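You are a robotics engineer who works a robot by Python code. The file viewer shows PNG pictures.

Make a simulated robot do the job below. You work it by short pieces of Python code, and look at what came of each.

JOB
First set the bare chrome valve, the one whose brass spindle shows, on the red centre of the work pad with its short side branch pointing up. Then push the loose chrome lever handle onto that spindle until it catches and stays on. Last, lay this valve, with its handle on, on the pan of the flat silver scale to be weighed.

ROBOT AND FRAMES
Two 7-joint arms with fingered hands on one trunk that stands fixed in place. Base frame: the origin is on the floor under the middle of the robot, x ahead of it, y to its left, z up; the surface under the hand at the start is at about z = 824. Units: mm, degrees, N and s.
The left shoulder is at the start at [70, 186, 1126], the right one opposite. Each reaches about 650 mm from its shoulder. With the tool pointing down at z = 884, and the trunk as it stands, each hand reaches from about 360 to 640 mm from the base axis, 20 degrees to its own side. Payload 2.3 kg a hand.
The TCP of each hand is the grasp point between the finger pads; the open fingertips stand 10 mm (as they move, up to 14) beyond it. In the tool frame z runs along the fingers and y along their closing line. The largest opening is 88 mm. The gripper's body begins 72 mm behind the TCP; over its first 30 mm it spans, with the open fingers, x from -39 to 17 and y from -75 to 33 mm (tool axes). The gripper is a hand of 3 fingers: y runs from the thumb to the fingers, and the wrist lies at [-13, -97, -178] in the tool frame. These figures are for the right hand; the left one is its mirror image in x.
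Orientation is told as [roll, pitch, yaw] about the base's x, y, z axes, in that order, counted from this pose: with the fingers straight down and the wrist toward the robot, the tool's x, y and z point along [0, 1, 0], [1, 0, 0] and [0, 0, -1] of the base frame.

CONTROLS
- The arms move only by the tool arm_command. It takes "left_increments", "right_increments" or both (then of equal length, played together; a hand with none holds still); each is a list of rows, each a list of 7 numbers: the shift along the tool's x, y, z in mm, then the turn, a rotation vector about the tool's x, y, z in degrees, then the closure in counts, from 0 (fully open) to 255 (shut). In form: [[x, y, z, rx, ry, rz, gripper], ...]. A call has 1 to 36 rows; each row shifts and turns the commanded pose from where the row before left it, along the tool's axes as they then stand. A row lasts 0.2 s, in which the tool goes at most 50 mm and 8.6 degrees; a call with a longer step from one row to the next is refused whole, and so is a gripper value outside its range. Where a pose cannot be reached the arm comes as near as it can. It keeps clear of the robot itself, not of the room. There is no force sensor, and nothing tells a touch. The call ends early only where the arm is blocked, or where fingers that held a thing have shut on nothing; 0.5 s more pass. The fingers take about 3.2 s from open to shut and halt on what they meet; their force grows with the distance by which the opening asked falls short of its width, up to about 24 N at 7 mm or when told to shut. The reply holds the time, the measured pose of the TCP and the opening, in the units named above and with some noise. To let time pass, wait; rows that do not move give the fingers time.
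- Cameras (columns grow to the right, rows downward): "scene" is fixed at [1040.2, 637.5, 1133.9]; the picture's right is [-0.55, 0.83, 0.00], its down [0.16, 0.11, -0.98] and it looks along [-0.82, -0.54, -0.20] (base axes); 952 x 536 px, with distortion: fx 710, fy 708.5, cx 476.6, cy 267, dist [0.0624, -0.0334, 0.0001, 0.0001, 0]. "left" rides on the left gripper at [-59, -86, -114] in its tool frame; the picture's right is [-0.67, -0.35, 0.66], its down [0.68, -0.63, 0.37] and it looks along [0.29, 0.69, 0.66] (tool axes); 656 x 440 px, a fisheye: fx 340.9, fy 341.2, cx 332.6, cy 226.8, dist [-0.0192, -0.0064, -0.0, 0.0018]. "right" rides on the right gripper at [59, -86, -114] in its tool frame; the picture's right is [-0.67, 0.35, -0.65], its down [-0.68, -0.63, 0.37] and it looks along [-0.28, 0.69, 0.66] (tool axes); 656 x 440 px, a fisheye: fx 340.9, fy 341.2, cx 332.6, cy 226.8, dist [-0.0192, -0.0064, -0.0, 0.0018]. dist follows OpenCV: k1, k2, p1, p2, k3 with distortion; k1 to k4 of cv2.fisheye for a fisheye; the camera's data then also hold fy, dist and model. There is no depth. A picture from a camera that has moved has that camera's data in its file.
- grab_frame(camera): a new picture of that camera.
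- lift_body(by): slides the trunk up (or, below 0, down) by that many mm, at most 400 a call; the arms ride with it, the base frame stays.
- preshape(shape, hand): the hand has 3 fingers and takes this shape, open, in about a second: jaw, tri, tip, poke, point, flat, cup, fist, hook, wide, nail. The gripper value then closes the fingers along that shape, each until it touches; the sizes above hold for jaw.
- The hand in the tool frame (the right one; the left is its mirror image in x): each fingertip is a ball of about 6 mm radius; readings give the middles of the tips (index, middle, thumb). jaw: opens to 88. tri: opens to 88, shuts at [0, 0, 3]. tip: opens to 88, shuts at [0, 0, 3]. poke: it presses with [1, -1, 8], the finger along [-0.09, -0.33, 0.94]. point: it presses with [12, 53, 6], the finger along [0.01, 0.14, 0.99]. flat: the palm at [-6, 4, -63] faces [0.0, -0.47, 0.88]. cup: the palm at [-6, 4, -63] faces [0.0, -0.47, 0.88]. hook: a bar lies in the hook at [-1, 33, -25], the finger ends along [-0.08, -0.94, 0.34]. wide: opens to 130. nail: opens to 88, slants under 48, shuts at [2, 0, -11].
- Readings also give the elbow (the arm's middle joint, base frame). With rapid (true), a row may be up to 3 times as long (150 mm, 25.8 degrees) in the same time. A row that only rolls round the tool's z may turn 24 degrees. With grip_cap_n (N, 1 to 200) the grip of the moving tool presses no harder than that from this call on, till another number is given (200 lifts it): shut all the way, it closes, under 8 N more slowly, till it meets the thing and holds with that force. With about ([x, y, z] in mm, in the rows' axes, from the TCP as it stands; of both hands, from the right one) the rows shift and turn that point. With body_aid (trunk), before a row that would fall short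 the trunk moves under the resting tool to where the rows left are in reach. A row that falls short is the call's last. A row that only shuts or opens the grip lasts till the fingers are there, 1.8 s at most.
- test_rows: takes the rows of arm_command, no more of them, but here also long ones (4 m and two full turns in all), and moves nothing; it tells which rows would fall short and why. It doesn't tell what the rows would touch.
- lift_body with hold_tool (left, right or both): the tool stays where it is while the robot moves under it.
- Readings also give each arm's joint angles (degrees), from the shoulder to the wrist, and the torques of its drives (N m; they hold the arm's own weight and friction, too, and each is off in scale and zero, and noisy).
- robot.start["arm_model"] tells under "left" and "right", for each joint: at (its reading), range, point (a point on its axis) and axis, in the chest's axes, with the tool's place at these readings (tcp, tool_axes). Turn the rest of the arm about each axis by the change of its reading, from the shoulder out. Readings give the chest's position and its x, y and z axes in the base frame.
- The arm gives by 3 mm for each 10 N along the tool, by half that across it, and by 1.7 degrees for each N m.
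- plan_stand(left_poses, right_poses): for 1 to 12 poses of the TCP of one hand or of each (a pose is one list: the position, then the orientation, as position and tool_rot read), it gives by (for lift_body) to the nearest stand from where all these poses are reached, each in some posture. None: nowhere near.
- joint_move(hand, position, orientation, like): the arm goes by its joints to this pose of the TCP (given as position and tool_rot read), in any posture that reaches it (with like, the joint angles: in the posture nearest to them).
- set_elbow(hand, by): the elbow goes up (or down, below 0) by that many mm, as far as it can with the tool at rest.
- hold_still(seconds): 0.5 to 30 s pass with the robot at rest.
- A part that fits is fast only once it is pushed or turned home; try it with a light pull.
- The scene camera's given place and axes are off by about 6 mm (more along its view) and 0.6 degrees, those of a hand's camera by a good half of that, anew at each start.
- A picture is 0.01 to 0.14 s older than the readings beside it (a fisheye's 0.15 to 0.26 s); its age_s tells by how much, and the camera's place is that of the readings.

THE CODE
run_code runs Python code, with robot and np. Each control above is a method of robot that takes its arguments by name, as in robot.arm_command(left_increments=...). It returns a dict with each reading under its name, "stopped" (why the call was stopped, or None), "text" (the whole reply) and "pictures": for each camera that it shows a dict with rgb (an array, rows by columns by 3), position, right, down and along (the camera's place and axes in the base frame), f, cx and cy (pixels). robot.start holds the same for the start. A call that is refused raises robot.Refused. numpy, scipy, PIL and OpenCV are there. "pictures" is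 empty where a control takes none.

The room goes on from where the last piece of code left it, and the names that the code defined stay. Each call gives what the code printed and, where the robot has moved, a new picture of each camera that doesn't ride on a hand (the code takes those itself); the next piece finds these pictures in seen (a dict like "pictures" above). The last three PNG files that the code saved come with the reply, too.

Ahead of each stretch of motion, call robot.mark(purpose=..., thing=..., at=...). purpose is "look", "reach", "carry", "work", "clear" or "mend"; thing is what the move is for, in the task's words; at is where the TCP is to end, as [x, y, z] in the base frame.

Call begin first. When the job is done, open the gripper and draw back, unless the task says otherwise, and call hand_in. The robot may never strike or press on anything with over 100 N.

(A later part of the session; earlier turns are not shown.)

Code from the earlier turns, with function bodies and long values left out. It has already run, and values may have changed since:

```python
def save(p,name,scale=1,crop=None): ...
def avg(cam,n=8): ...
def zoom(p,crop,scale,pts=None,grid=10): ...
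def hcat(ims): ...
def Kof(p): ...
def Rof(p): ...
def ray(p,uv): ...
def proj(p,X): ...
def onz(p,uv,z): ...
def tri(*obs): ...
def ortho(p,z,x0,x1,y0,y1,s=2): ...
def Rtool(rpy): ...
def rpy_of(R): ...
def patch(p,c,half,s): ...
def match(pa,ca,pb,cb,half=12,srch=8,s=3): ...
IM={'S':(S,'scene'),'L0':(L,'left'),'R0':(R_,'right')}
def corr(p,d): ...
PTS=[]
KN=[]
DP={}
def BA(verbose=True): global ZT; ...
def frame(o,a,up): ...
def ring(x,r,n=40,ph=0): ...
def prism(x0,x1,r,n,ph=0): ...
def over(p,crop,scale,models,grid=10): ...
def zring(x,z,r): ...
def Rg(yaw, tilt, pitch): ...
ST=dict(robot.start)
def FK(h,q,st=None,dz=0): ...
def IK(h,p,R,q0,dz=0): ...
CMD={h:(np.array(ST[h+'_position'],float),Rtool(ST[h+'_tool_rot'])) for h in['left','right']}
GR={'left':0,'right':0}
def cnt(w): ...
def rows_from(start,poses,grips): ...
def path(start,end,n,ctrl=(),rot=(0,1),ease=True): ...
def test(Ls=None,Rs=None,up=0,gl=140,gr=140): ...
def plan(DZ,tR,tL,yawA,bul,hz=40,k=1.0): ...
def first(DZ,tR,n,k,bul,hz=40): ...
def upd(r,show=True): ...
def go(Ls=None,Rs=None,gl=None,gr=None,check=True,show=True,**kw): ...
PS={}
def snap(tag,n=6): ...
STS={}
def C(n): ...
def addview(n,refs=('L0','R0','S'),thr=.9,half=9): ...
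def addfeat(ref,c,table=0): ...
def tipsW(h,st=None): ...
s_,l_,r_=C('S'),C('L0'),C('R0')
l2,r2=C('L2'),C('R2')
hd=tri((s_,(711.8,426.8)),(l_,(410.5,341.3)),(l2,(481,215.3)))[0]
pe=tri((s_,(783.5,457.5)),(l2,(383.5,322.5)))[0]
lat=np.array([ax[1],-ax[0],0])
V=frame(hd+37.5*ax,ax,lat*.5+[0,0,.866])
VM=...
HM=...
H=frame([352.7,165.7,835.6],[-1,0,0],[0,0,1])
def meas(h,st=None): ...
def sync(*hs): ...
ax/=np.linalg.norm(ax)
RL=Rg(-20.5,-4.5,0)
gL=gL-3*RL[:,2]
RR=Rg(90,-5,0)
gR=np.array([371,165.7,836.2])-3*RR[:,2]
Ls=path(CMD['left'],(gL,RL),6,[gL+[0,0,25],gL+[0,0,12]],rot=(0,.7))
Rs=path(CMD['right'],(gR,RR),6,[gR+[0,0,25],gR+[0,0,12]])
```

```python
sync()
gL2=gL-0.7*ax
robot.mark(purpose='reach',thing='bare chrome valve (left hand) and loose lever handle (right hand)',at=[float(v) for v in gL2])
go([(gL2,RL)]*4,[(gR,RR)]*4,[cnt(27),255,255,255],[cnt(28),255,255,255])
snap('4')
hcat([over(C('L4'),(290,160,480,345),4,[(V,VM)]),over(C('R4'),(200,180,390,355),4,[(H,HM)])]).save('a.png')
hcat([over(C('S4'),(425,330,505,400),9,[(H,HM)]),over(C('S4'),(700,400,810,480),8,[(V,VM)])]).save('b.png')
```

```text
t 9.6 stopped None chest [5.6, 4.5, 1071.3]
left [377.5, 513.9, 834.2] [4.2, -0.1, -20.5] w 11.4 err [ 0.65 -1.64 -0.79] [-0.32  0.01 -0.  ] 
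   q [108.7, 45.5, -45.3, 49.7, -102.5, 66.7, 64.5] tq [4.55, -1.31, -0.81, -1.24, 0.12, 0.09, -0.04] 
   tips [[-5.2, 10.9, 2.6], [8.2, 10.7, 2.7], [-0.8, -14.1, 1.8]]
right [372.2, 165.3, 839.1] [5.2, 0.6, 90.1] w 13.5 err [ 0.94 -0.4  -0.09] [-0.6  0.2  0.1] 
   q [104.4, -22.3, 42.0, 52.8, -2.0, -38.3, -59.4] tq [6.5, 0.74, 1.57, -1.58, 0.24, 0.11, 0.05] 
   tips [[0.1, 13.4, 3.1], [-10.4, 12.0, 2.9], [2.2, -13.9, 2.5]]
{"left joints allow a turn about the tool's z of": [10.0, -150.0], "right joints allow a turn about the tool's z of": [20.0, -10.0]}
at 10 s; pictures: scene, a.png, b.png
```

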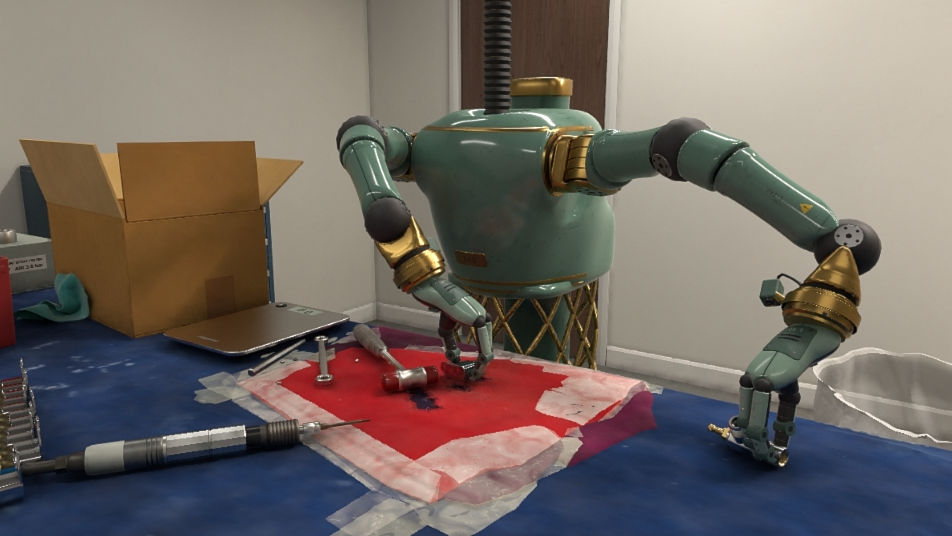

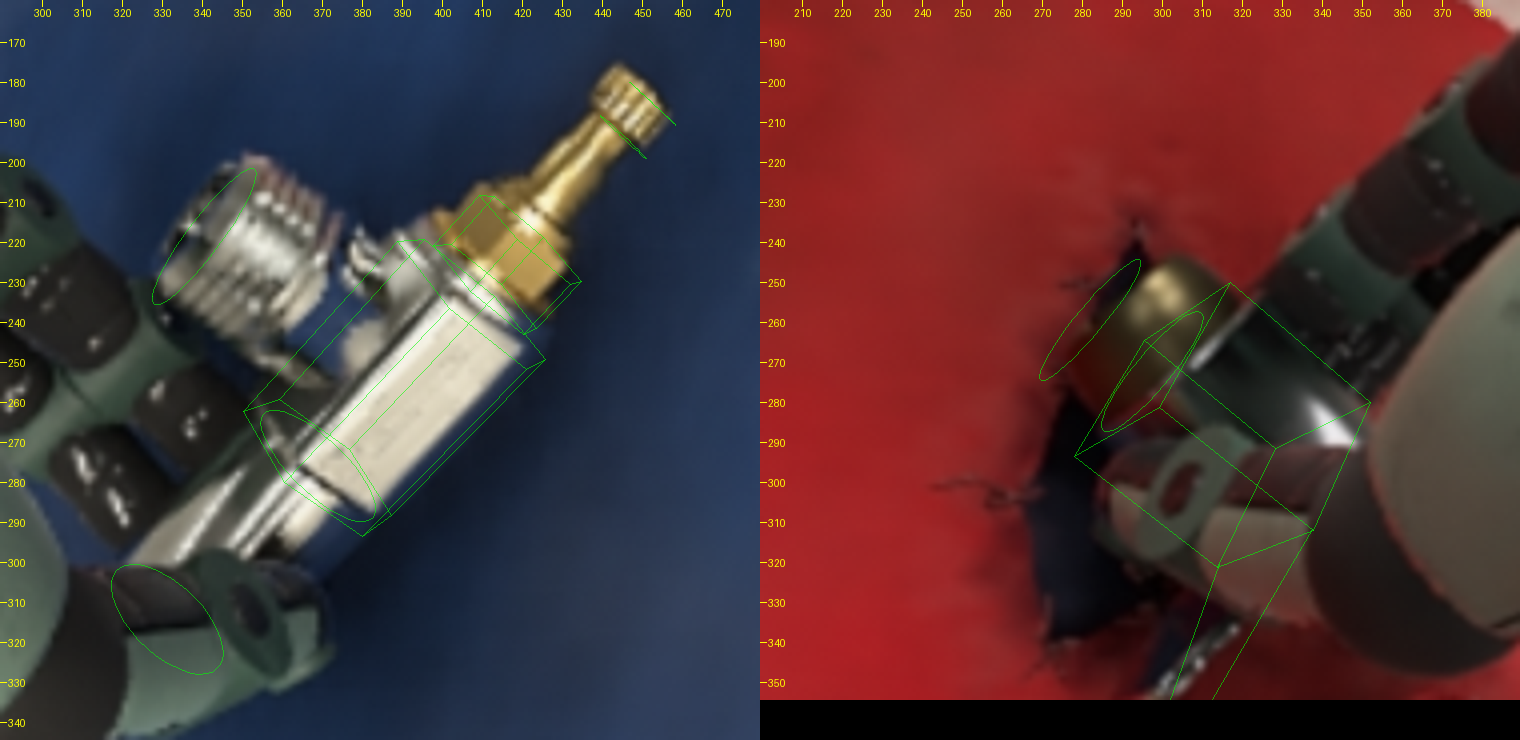

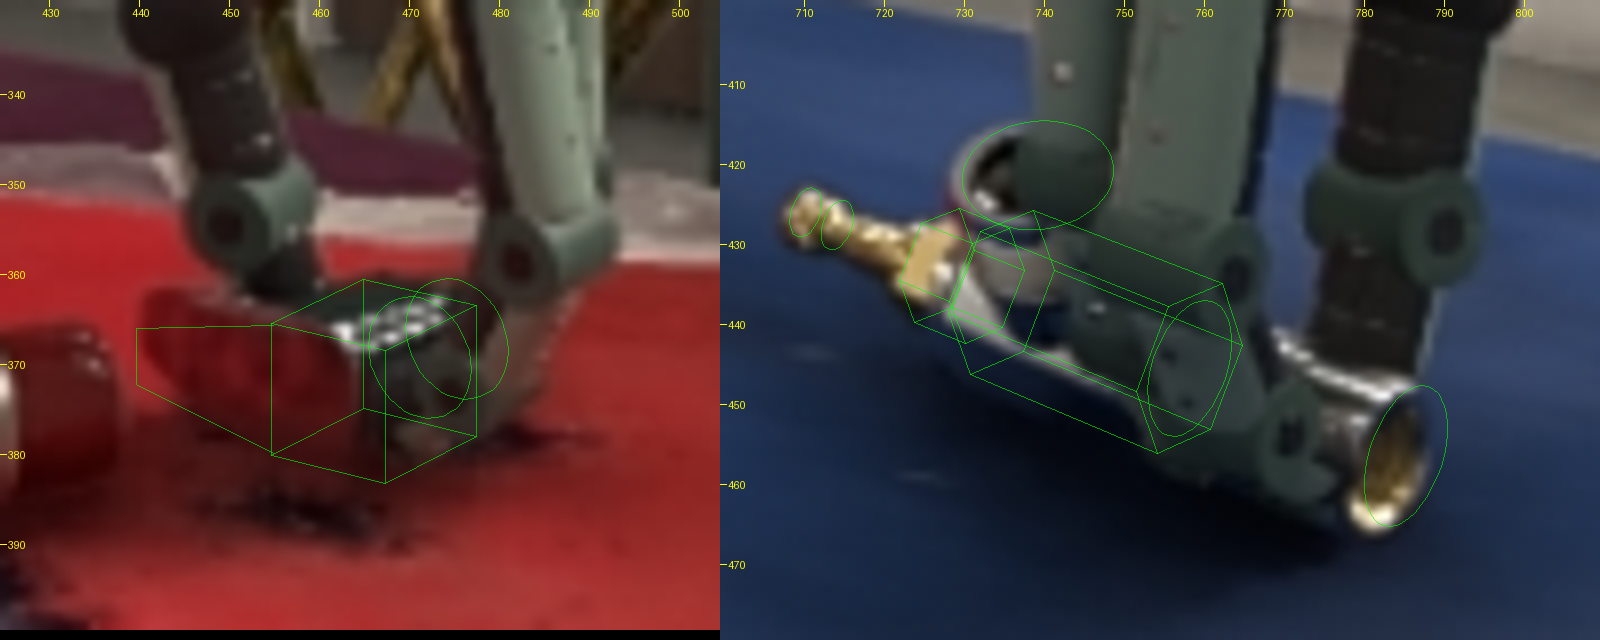

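```python
hcat([zoom(C('R3'),(260,200,390,370),5.5),zoom(C('R4'),(260,200,390,370),5.5,proj(C('R4'),tipsW('right')))]).save('a.png')
hcat([zoom(C('S3'),(430,335,505,395),10),zoom(C('S4'),(430,335,505,395),10,proj(C('S4'),tipsW('right')))]).save('b.png')
save(C('R4'),'c.png',2)
```

```text
at 10 s; pictures: a.png, b.png, c.png
```

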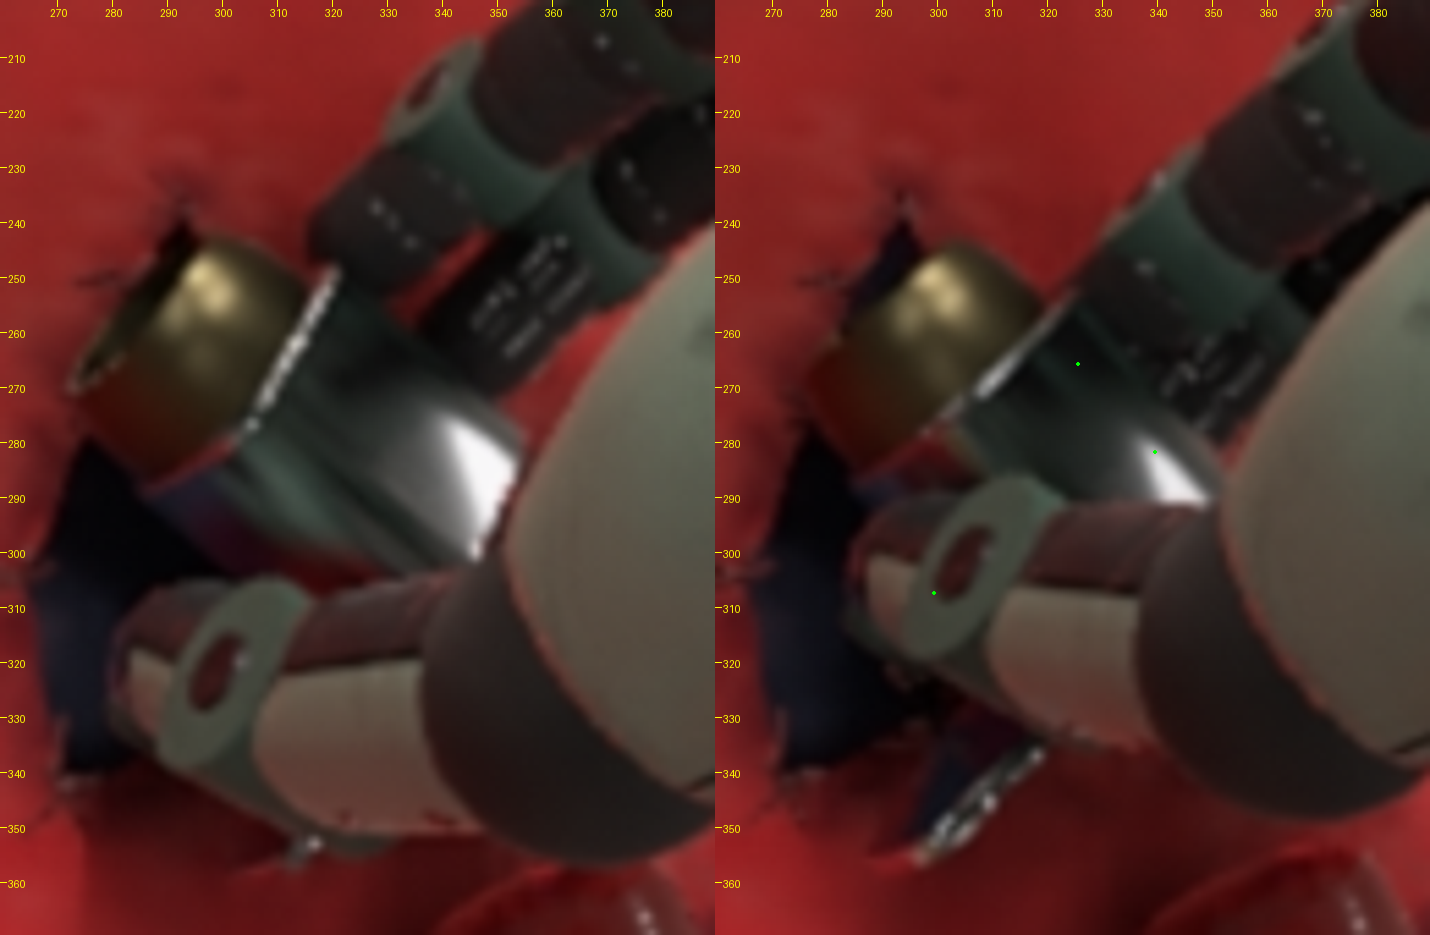

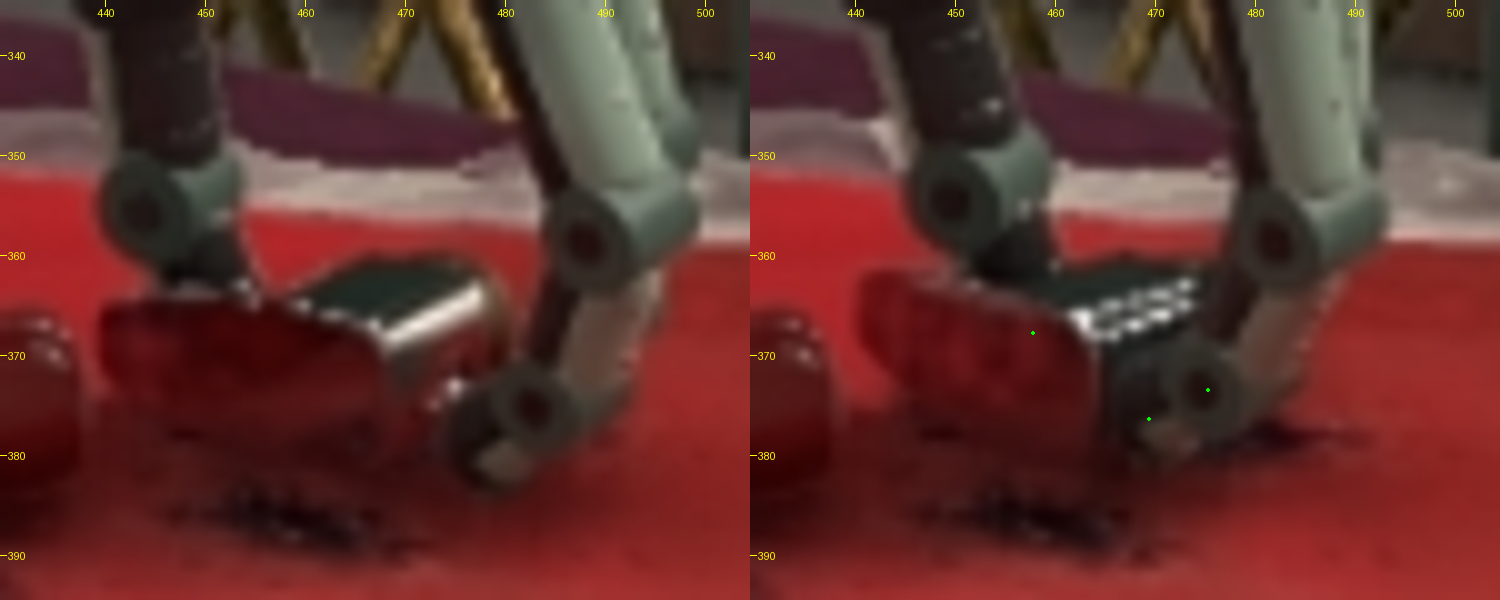

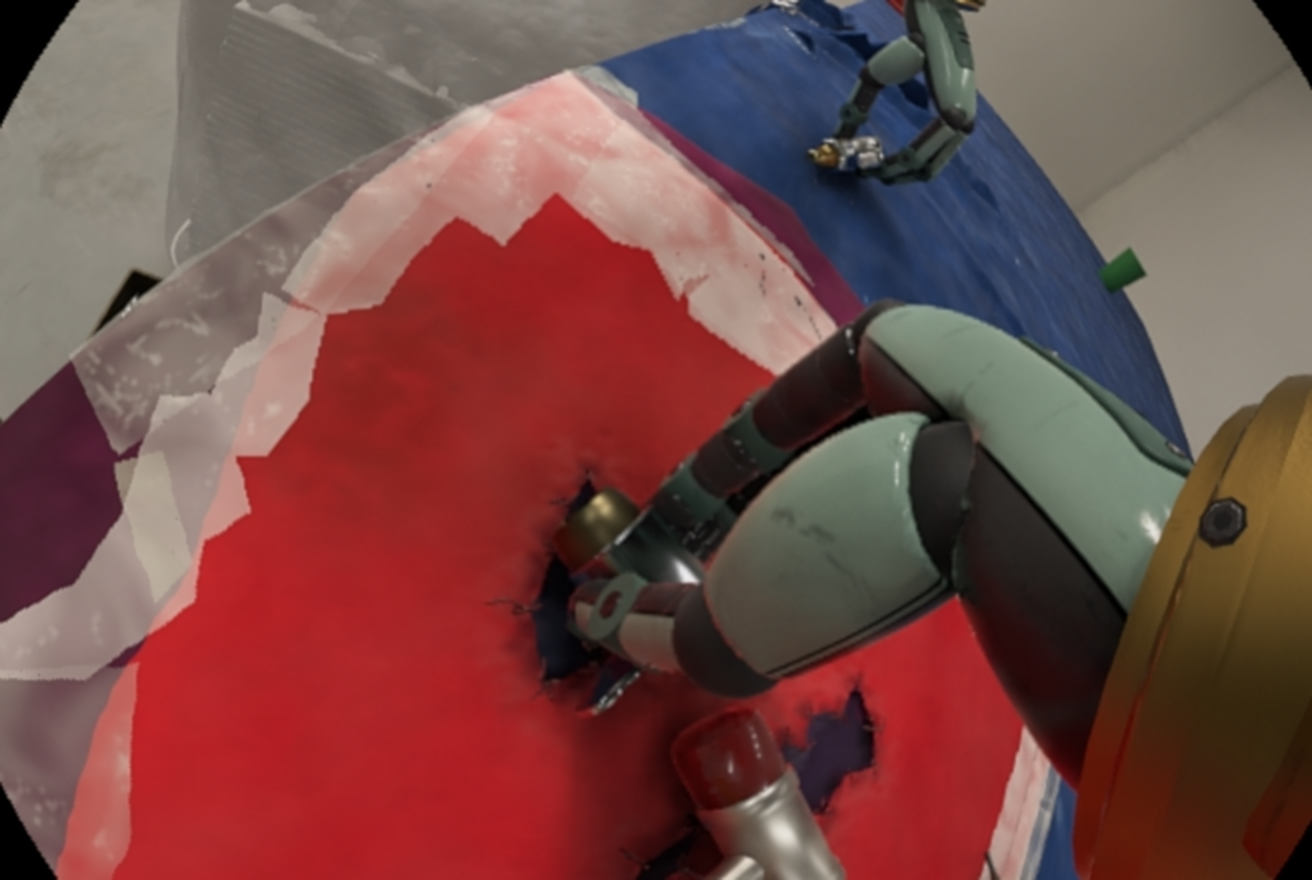

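```python
YA=3
aA=np.array([-np.sin(np.radians(YA)),np.cos(np.radians(YA)),0]);cV=np.array([366,168,0.])
RL2=Rg(YA,-4.5,0);pL=cV+28*aA;pL[2]=838.8
n=18
for wy in(30,10,-10):
  Ls=path(CMD['left'],(pL+[0,0,14],RL2),n,[CMD['left'][0]+[0,-15,60],pL+[10,60,60]],rot=(.1,.95))
  Rs=path(CMD['right'],([368,wy,885],Rg(YA+15,-5,0)),n,[CMD['right'][0]+[0,0,70],[390,90,900]],rot=(.12,1))
  t=test(Ls,Rs);print(wy,t)
  if 'every' in t:break
print(np.abs(np.array(rows_from(CMD['right'],Rs,[0]*n))).max(0),np.abs(np.array(rows_from(CMD['left'],Ls,[0]*n))).max(0))
for (p,R),(p2,R2) in zip(Rs,Ls):print(p,rpy_of(R),p2)
```

```text
30 every row is in reach
[8.16 9.43 7.93 0.49 0.   5.65 0.  ] [29.12  5.85  7.9   0.15  0.    1.91  0.  ]
[371.32 165.47 845.71] [ 5.  0. 90.] [376.84 513.39 840.62]
[371.54 164.53 853.23] [ 5.  0. 90.] [376.81 508.79 847.19]
[371.97 162.57 861.15] [ 5.    0.   89.97] [376.74 500.87 854.23]
[372.65 159.29 868.95] [ 5.    0.   85.56] [376.61 488.99 861.27]
[373.56 154.51 876.17] [ 5.    0.   80.74] [376.4  472.85 867.88]
[374.65 148.14 882.46] [ 5.    0.   75.58] [376.1  452.52 873.69]
[375.82 140.21 887.59] [ 5.    0.   70.16] [375.68 428.46 878.39]
[376.94 130.87 891.43] [ 5.    0.   64.58] [375.13 401.48 881.76]
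[377.88 120.35 893.97] [ 5.    0.   58.91] [374.44 372.63 883.65]
[378.51 108.97 895.28] [ 5.    0.   53.24] [373.61 343.13 884.01]
[378.7   97.08 895.53] [ 5.    0.   47.66] [372.63 314.24 882.88]
[378.37  85.09 894.89] [ 5.    0.   42.24] [371.54 287.14 880.4 ]
[377.5   73.38 893.62] [ 5.    0.   37.08] [370.34 262.8  876.77]
[376.1   62.3  891.92] [ 5.   -0.   32.25] [369.09 241.94 872.27]
[374.28  52.19 890.04] [ 5.    0.   27.85] [367.82 224.93 867.23]
[372.18  43.3  888.15] [ 5.    0.   23.95] [366.6  211.82 862.04]
[370.    35.85 886.43] [ 5.    0.   20.64] [365.48 202.33 857.09]
[368.  30. 885.] [ 5.  0. 18.] [364.53 195.96 852.8 ]
at 10 s; pictures: scene
```

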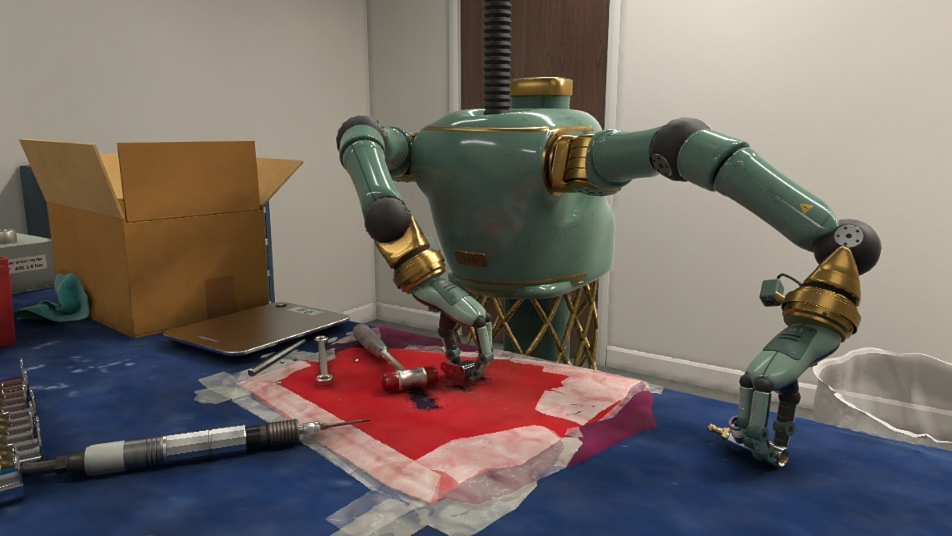

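```python
W=Rs[-1];z=np.array([0,0,839.])
ok=True
for tL in(20,):
  seq=[((pL,RL2),W),((cV+26*aA+z,Rg(YA,tL,8)),W),((cV+26*aA+z-[5,0,0],Rg(YA,tL,-22)),W),
     ((cV+26*aA+z-[5,0,0],Rg(YA,tL,-22)),(cV-70*aA+z-[5,0,0],Rg(YA+15,-5,0))),
     ((cV+26*aA+z-[5,0,0],Rg(YA,tL,-22)),(cV-22*aA+z-[5,0,0],Rg(YA+15,-5,0)))]
  t=test(Ls+[s[0] for s in seq],Rs+[s[1] for s in seq],gl=255,gr=255);print(tL,t);ok&='every' in t
if ok:
    robot.mark(purpose='carry',thing='bare chrome valve to the red centre of the work pad; lever handle held aside',at=[float(v) for v in pL])
    go(Ls+Ls[-1:],Rs+Rs[-1:]);snap('5')
    save(C('L5'),'l.png',2);save(C('R5'),'r.png',2);zoom(C('S5'),(350,280,520,400),8).save('a.png')
```

```text
20 left hand would fall short: row 21, 22, 23 (row 21: joint 5 at its end (1 is at the shoulder); short by 2.0 mm and 13.0 degrees; another posture of the arm reaches the last pose; with body_aid the robot looks for a place from which the rows are in reach)
at 10 s; pictures: scene
```

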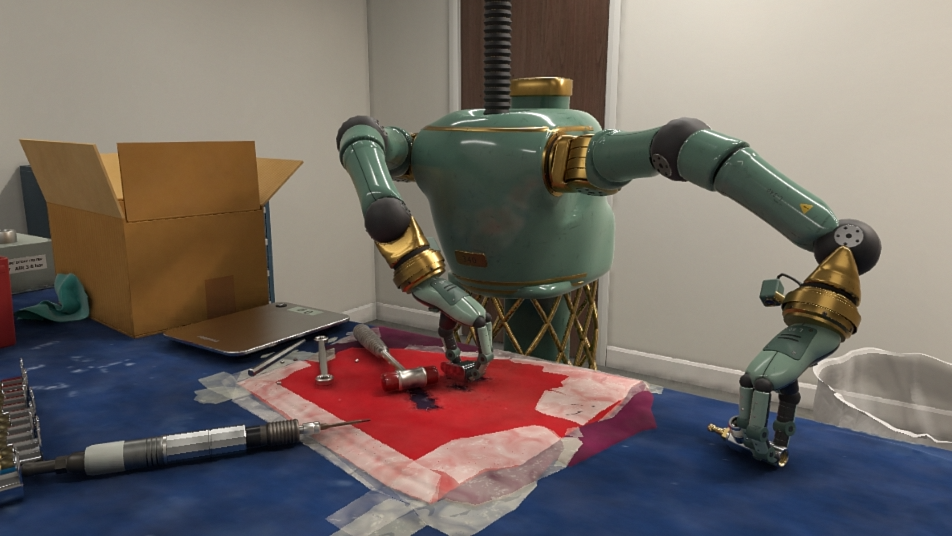

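```python
def trial(YA,cV,tL,p0,p1,wy=30,n=12):
    aA=np.array([-np.sin(np.radians(YA)),np.cos(np.radians(YA)),0]);cV=np.array(cV,float)
    RL2=Rg(YA,-4.5,0);pL=cV+28*aA;pL[2]=838.8
    Ls=path(CMD['left'],(pL+[0,0,14],RL2),n,[CMD['left'][0]+[0,-15,60],pL+[10,60,60]],rot=(.1,.95))
    Rs=path(CMD['right'],([368,wy,885],Rg(YA+15,-5,0)),n,[CMD['right'][0]+[0,0,70],[390,90,900]],rot=(.12,1))
    Ls+=path(Ls[-1],(pL,RL2),2);Ls+=path(Ls[-1],(cV+26*aA+z,Rg(YA,tL,p0)),6);Ls+=path(Ls[-1],(cV+26*aA+z-[5,0,0],Rg(YA,tL,p1)),8)
    Rs+=[Rs[-1]]*16
    Rs+=path(Rs[-1],(cV-70*aA+z-[5,0,0],Rg(YA+15,-5,0)),3);Rs+=path(Rs[-1],(cV-22*aA+z-[5,0,0],Rg(YA+15,-5,0)),4);Ls+=[Ls[-1]]*7
    return test(Ls,Rs,gl=255,gr=255)
for a in[(3,[366,168,0],20,8,-22),(3,[366,168,0],28,8,-22),(-5,[366,168,0],20,8,-22),(-10,[372,170,0],20,8,-22),(-10,[372,170,0],12,8,-22),(-5,[372,185,0],20,8,-22)]:
    print(a,trial(*a)[:330])
```

```text
(3, [366, 168, 0], 20, 8, -22) every row is in reach
(3, [366, 168, 0], 28, 8, -22) every row is in reach
(-5, [366, 168, 0], 20, 8, -22) every row is in reach
(-10, [372, 170, 0], 20, 8, -22) every row is in reach
(-10, [372, 170, 0], 12, 8, -22) every row is in reach
(-5, [372, 185, 0], 20, 8, -22) every row is in reach
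at 10 s; pictures: scene
```

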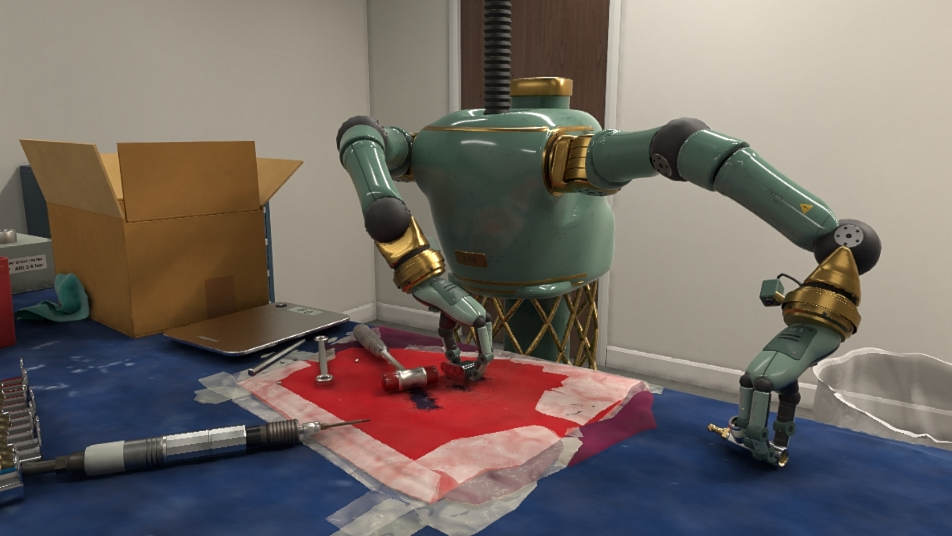

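```python
YA=-8
aA=np.array([-np.sin(np.radians(YA)),np.cos(np.radians(YA)),0]);cV=np.array([373,170,0.])
print(trial(YA,cV,20,8,-22))
RL2=Rg(YA,-4.5,0);pL=cV+28*aA;pL[2]=838.8
n=18
Ls=path(CMD['left'],(pL+[0,0,12],RL2),n,[CMD['left'][0]+[0,-15,60],pL+[10,60,60]],rot=(.1,.95))
Rs=path(CMD['right'],([358,30,885],Rg(YA+15,-5,0)),n,[CMD['right'][0]+[0,0,70],[385,90,900]],rot=(.12,1))
robot.mark(purpose='carry',thing='bare chrome valve to the red centre of the work pad; lever handle held aside',at=[float(v) for v in pL])
go(Ls+Ls[-1:],Rs+Rs[-1:]);snap('5')
save(C('L5'),'l.png',2);save(C('R5'),'r.png',2);zoom(C('S5'),(350,280,520,400),8).save('a.png')
```

```text
every row is in reach
t 13.0 stopped stopped in row 11 (left hand): the held thing left the tool; the commanded pose is now the measured one chest [5.1, 1.1, 1071.8]
left [381.2, 326.2, 884.0] [4.8, -0.3, -13.0] w 0.0 err [  4.3  128.47  33.2 ] [ 0.24 -0.35 -5.  ] 
   q [139.9, 6.6, -40.5, 118.8, -77.2, 43.2, 41.9] tq [4.59, -1.34, -0.7, -1.37, 0.17, 0.26, 0.03] 
   tips [[-5.1, 4.1, 4.2], [9.8, 3.6, 2.6], [0.2, -3.7, 2.0]]
right [373.7, 101.9, 897.1] [4.6, 0.1, 44.7] w 13.5 err [15.7 71.9 12.1] [-0.41 -0.09 37.7 ] 
   q [134.8, -11.6, 42.5, 99.3, -81.0, -10.8, 65.7] tq [4.79, 2.0, 1.56, -2.12, 0.03, 0.19, 0.01] 
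   tips [[6.6, 11.6, 3.7], [-9.8, 12.9, 2.6], [-0.7, -13.8, 2.6]]
{"left joints allow a turn about the tool's z of": [210.0, -60.0], "right joints allow a turn about the tool's z of": [0.0, 0.0], 'stopped in row 11 (left hand)': 'the held thing left the tool; the commanded pose is now the measured one'}
Traceback (most recent call last):
  File "code21", line 10, in <module>
    go(Ls+Ls[-1:],Rs+Rs[-1:]);snap('5')
    ~~^^^^^^^^^^^^^^^^^^^^^^^
  File "code12", line 28, in go
    if r['stopped']:raise Exception(r['text'])
                    ^^^^^^^^^^^^^^^^^^^^^^^^^^
Exception: t: 13.0
left_position: [381.2, 326.2, 884.0]
left_tool_rot: [4.8, -0.3, -13.0]
left_width: 0.0
left_shape: jaw
left_fingertips: [[-5.1, 4.1, 4.2], [9.8, 3.6, 2.6], [0.2, -3.7, 2.0]]
left_joint angles: [139.9, 6.6, -40.5, 118.8, -77.2, 43.2, 41.9]
left_joint torques: [4.59, -1.34, -0.7, -1.37, 0.17, 0.26, 0.03]
left_elbow: [226.9, 225.7, 1231.9]
right_position: [373.7, 101.9, 897.1]
right_tool_rot: [4.6, 0.1, 44.7]
right_width: 13.5
right_shape: jaw
right_fingertips: [[6.6, 11.6, 3.7], [-9.8, 12.9, 2.6], [-0.7, -13.8, 2.6]]
right_joint angles: [134.8, -11.6, 42.5, 99.3, -81.0, -10.8, 65.7]
right_joint torques: [4.79, 2.0, 1.56, -2.12, 0.03, 0.19, 0.01]
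right_elbow: [239.3, -126.3, 1214.4]
left joints allow a turn about the tool's z of: [210.0, -60.0]
right joints allow a turn about the tool's z of: [0.0, 0.0]
trunk travel left (down, up): [-629.0, 211.0]
chest position: [5.1, 1.1, 1071.8]
chest axes: [[1.0, 0.0, -0.0038], [0.0, 1.0, -0.0016], [0.0038, 0.0016, 1.0]]
stopped in row 11 (left hand): the held thing left the tool; the commanded pose is now the measured one
at 13 s; pictures: scene
```

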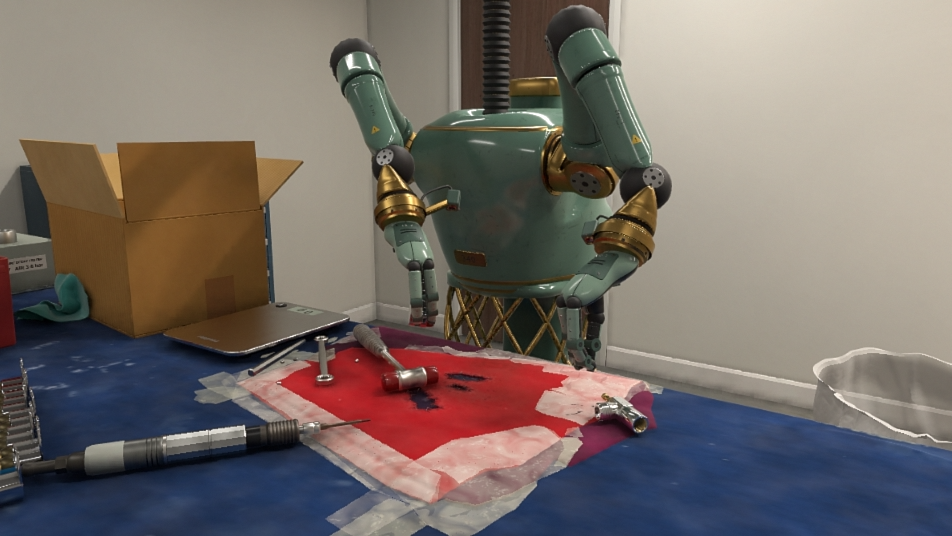

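```python
sync();snap('5')
save(C('L5'),'l.png',2);save(C('R5'),'r.png',2);hcat([zoom(C('S5'),(580,375,665,445),10),zoom(C('S5'),(395,285,455,345),10)]).save('a.png')
```

```text
at 13 s; pictures: l.png, r.png, a.png
```

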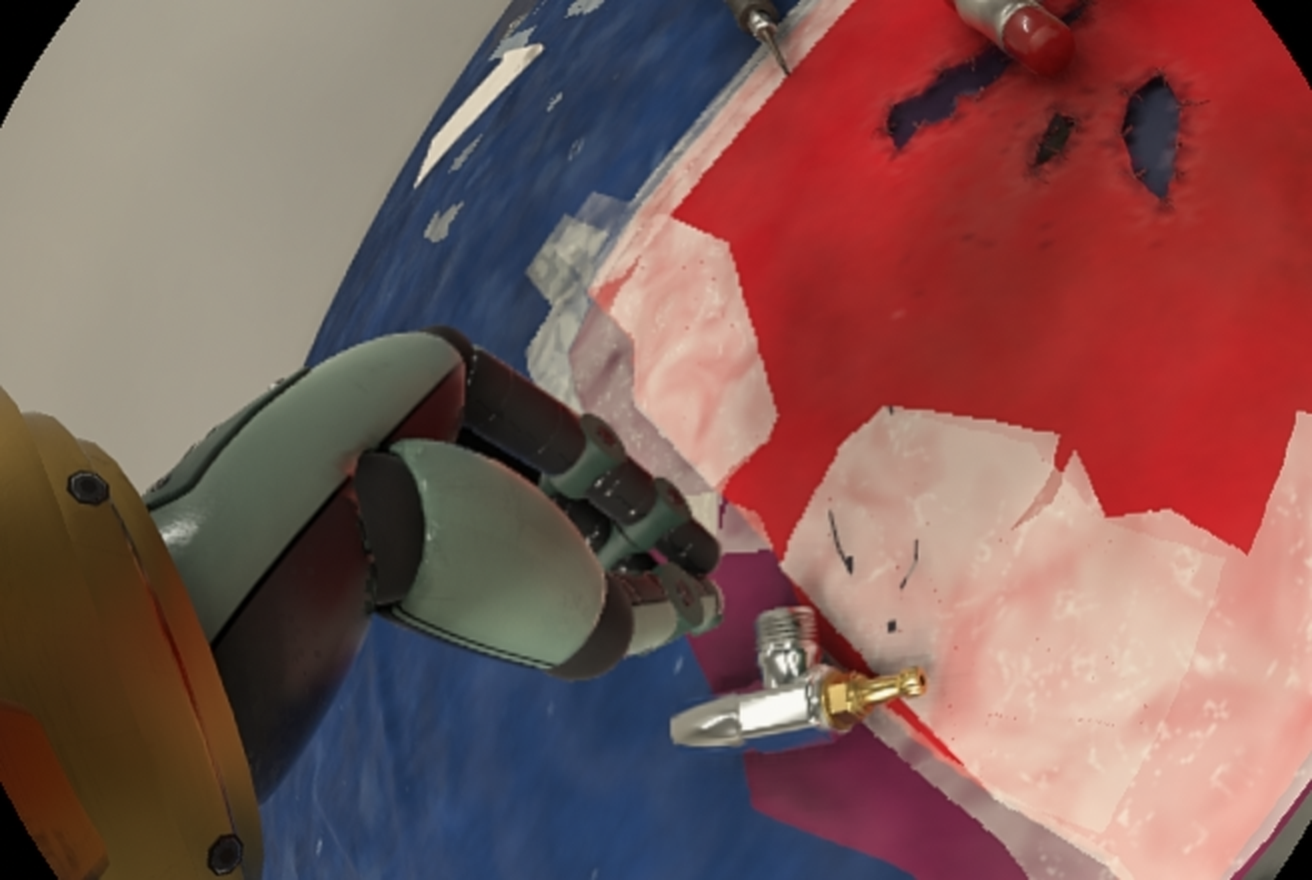

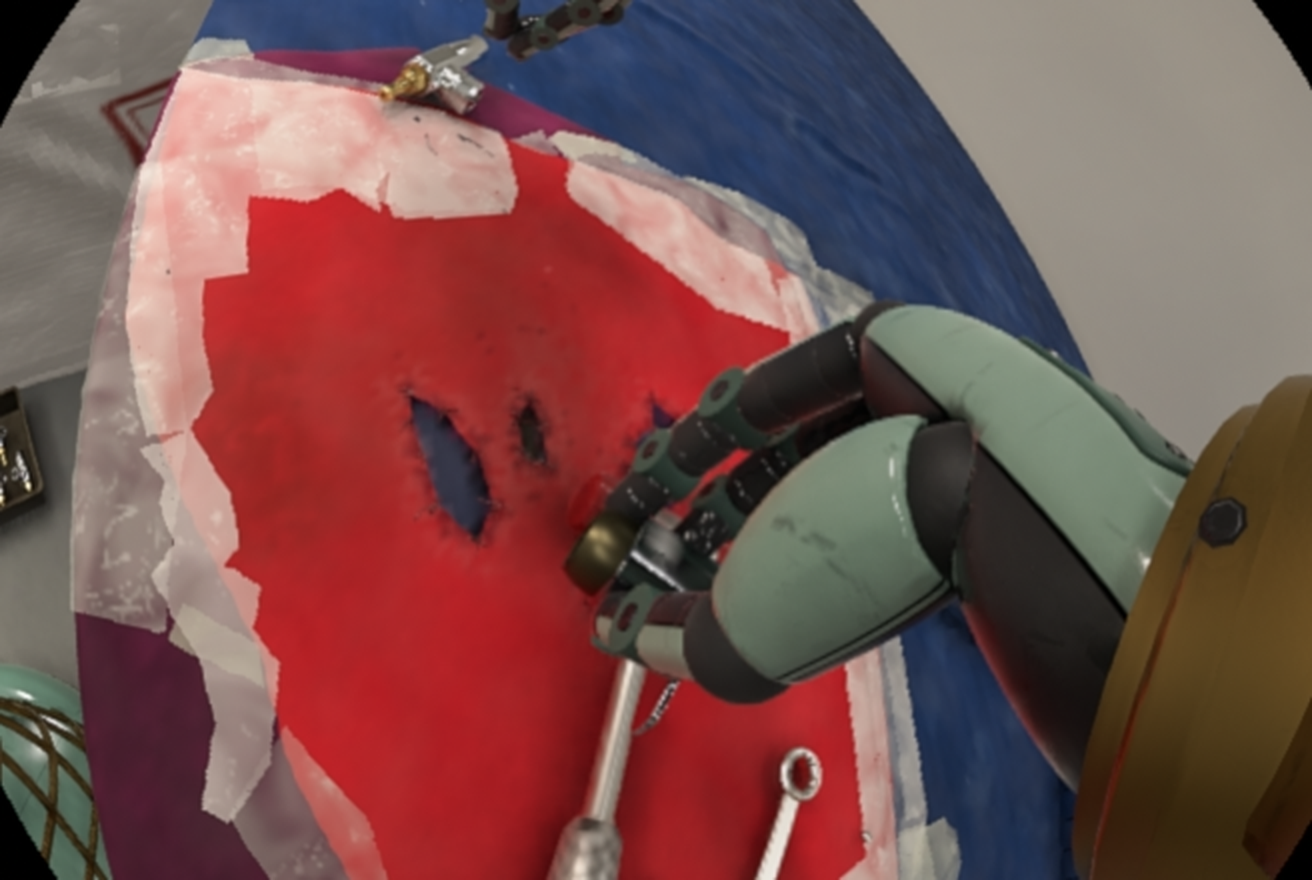

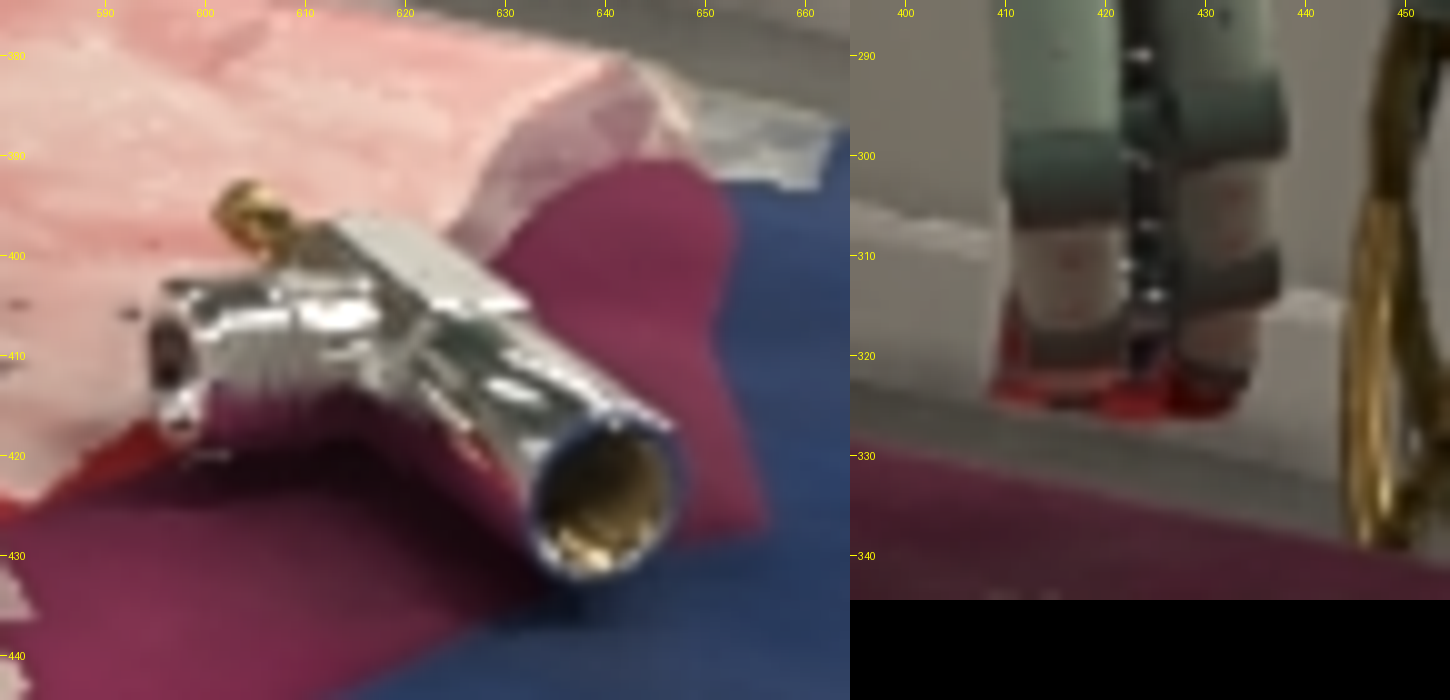

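```python
for n in['L5','R5']:addview(n,refs=('L0','R0','L1','R2','L2'))
BA();print(DP['L5'],DP['R5'])
def gam(p,g=.6):
    q=dict(p);q['rgb']=(255*(p['rgb']/255.)**g).astype(np.uint8);return q
hcat([zoom(gam(C('R4')),(265,220,385,380),6,proj(C('R4'),tipsW('right',STS['4']))),zoom(gam(C('R5')),(265,220,385,380),6,proj(C('R5'),tipsW('right')))]).save('a.png')
hcat([zoom(C('L5'),(325,290,475,390),6),zoom(C('R5'),(180,5,255,70),8)]).save('b.png')
```

```text
L5 0
R5 12
{'scene': array([-5.16, -0.67, -0.55, -0.37, -0.43, -0.26]), 'left': array([-0.35,  0.02,  2.13,  0.32,  0.18,  0.24]), 'right': array([ 0.91,  3.03,  2.92, -0.16, -0.32, -0.18])} 822.1375599582573 rms 0.9223478965200534
[ 0. -0.  0. -0. -0. -0.] [-0.22 -0.28  0.03  0.63 -0.39 -0.25]
at 13 s; pictures: a.png, b.png
```

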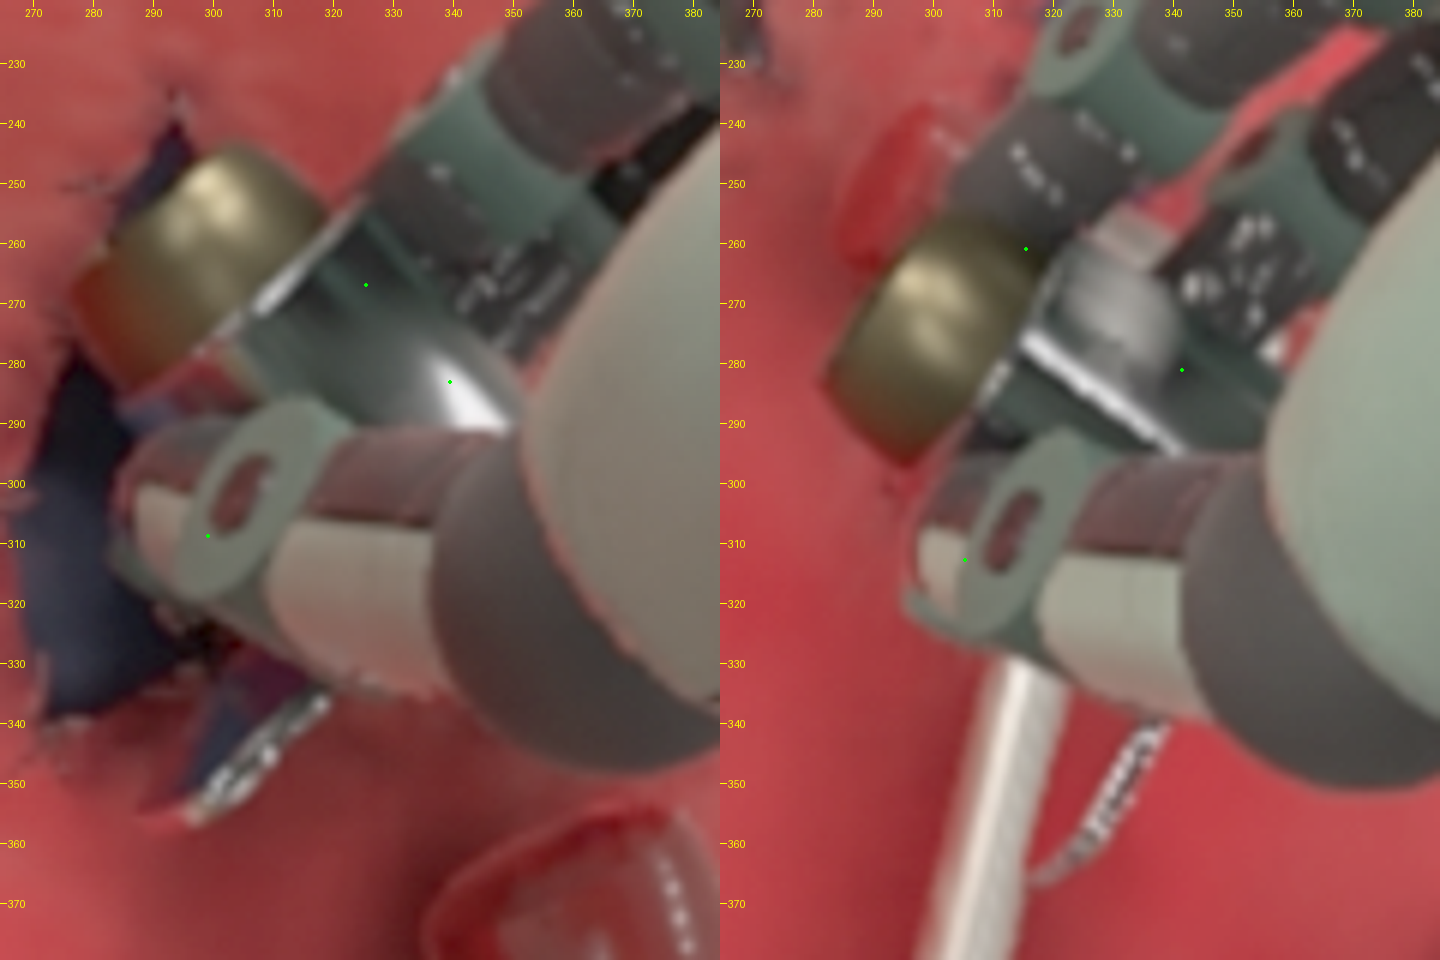

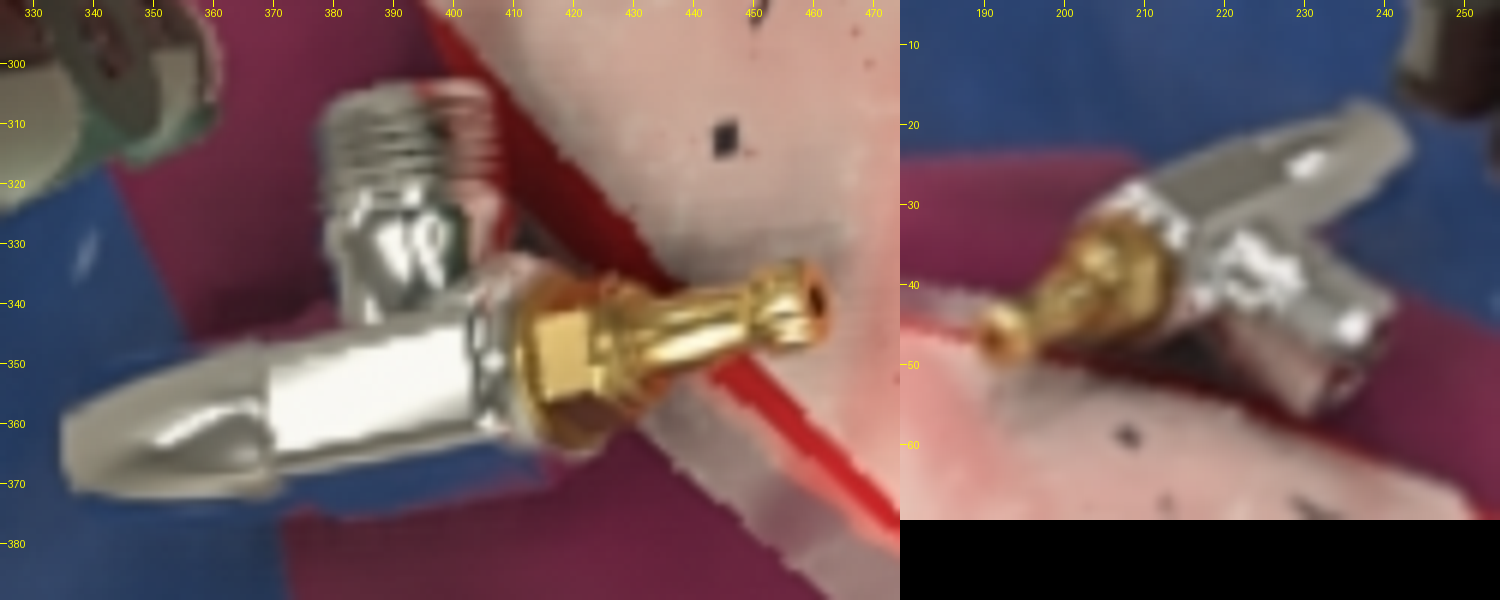

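```python
for n in['L5','R5']:
    IM.pop(n);DP.pop(n)
    for p in PTS:p['o'].pop(n,None)
BA()
robot.mark(purpose='mend',thing='bare chrome valve, to be picked up again by its side branch',at=[385,355,838])
upd(robot.preshape(shape='tip',hand='left'));GR['left']=0;sync();snap('6')
save(C('L6'),'l.png',2)
hcat([zoom(gam(C('R5')),(265,220,385,380),5),zoom(gam(C('R6')),(265,220,385,380),5,proj(C('R6'),tipsW('right')))]).save('a.png')
hcat([zoom(C('L6'),(325,290,475,400),5),zoom(C('R6'),(180,5,255,70),6),zoom(C('S6'),(580,375,665,445),6)]).save('b.png')
```

```text
{'scene': array([-5.93,  0.05, -0.72, -0.31, -0.37, -0.27]), 'left': array([-0.3 , -0.07,  1.87,  0.31,  0.14,  0.26]), 'right': array([ 0.57,  3.7 ,  2.75, -0.15, -0.17, -0.05])} 822.147874891427 rms 0.5635288118351042
t 13.9 stopped None chest [4.7, 3.4, 1072.0]
left [382.0, 326.2, 882.4] [4.7, -0.3, -13.1] w 75.5 err [ 0.8  0.  -1.6] [-0.1   0.02 -0.1 ] 
   q [139.9, 6.7, -40.6, 118.7, -77.4, 43.2, 42.1] tq [4.8, -1.58, -0.84, -1.23, 0.24, 0.18, -0.01] 
   tips [[-1.5, 47.7, 2.1], [7.3, -3.5, -38.2], [0.9, -47.1, 2.2]]
right [374.2, 102.9, 896.5] [4.6, 0.2, 44.7] w 14.1 err [ 0.5  1.  -0.6] [-0.07  0.07  0.  ] 
   q [134.6, -11.5, 42.7, 99.2, -80.8, -11.1, 65.4] tq [5.06, 2.26, 1.25, -1.97, -0.05, 0.23, 0.04] 
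   tips [[6.5, 13.6, 4.0], [-9.8, 12.9, 2.6], [1.1, -13.5, 1.7]]
at 14 s; pictures: scene, l.png, a.png, b.png
```

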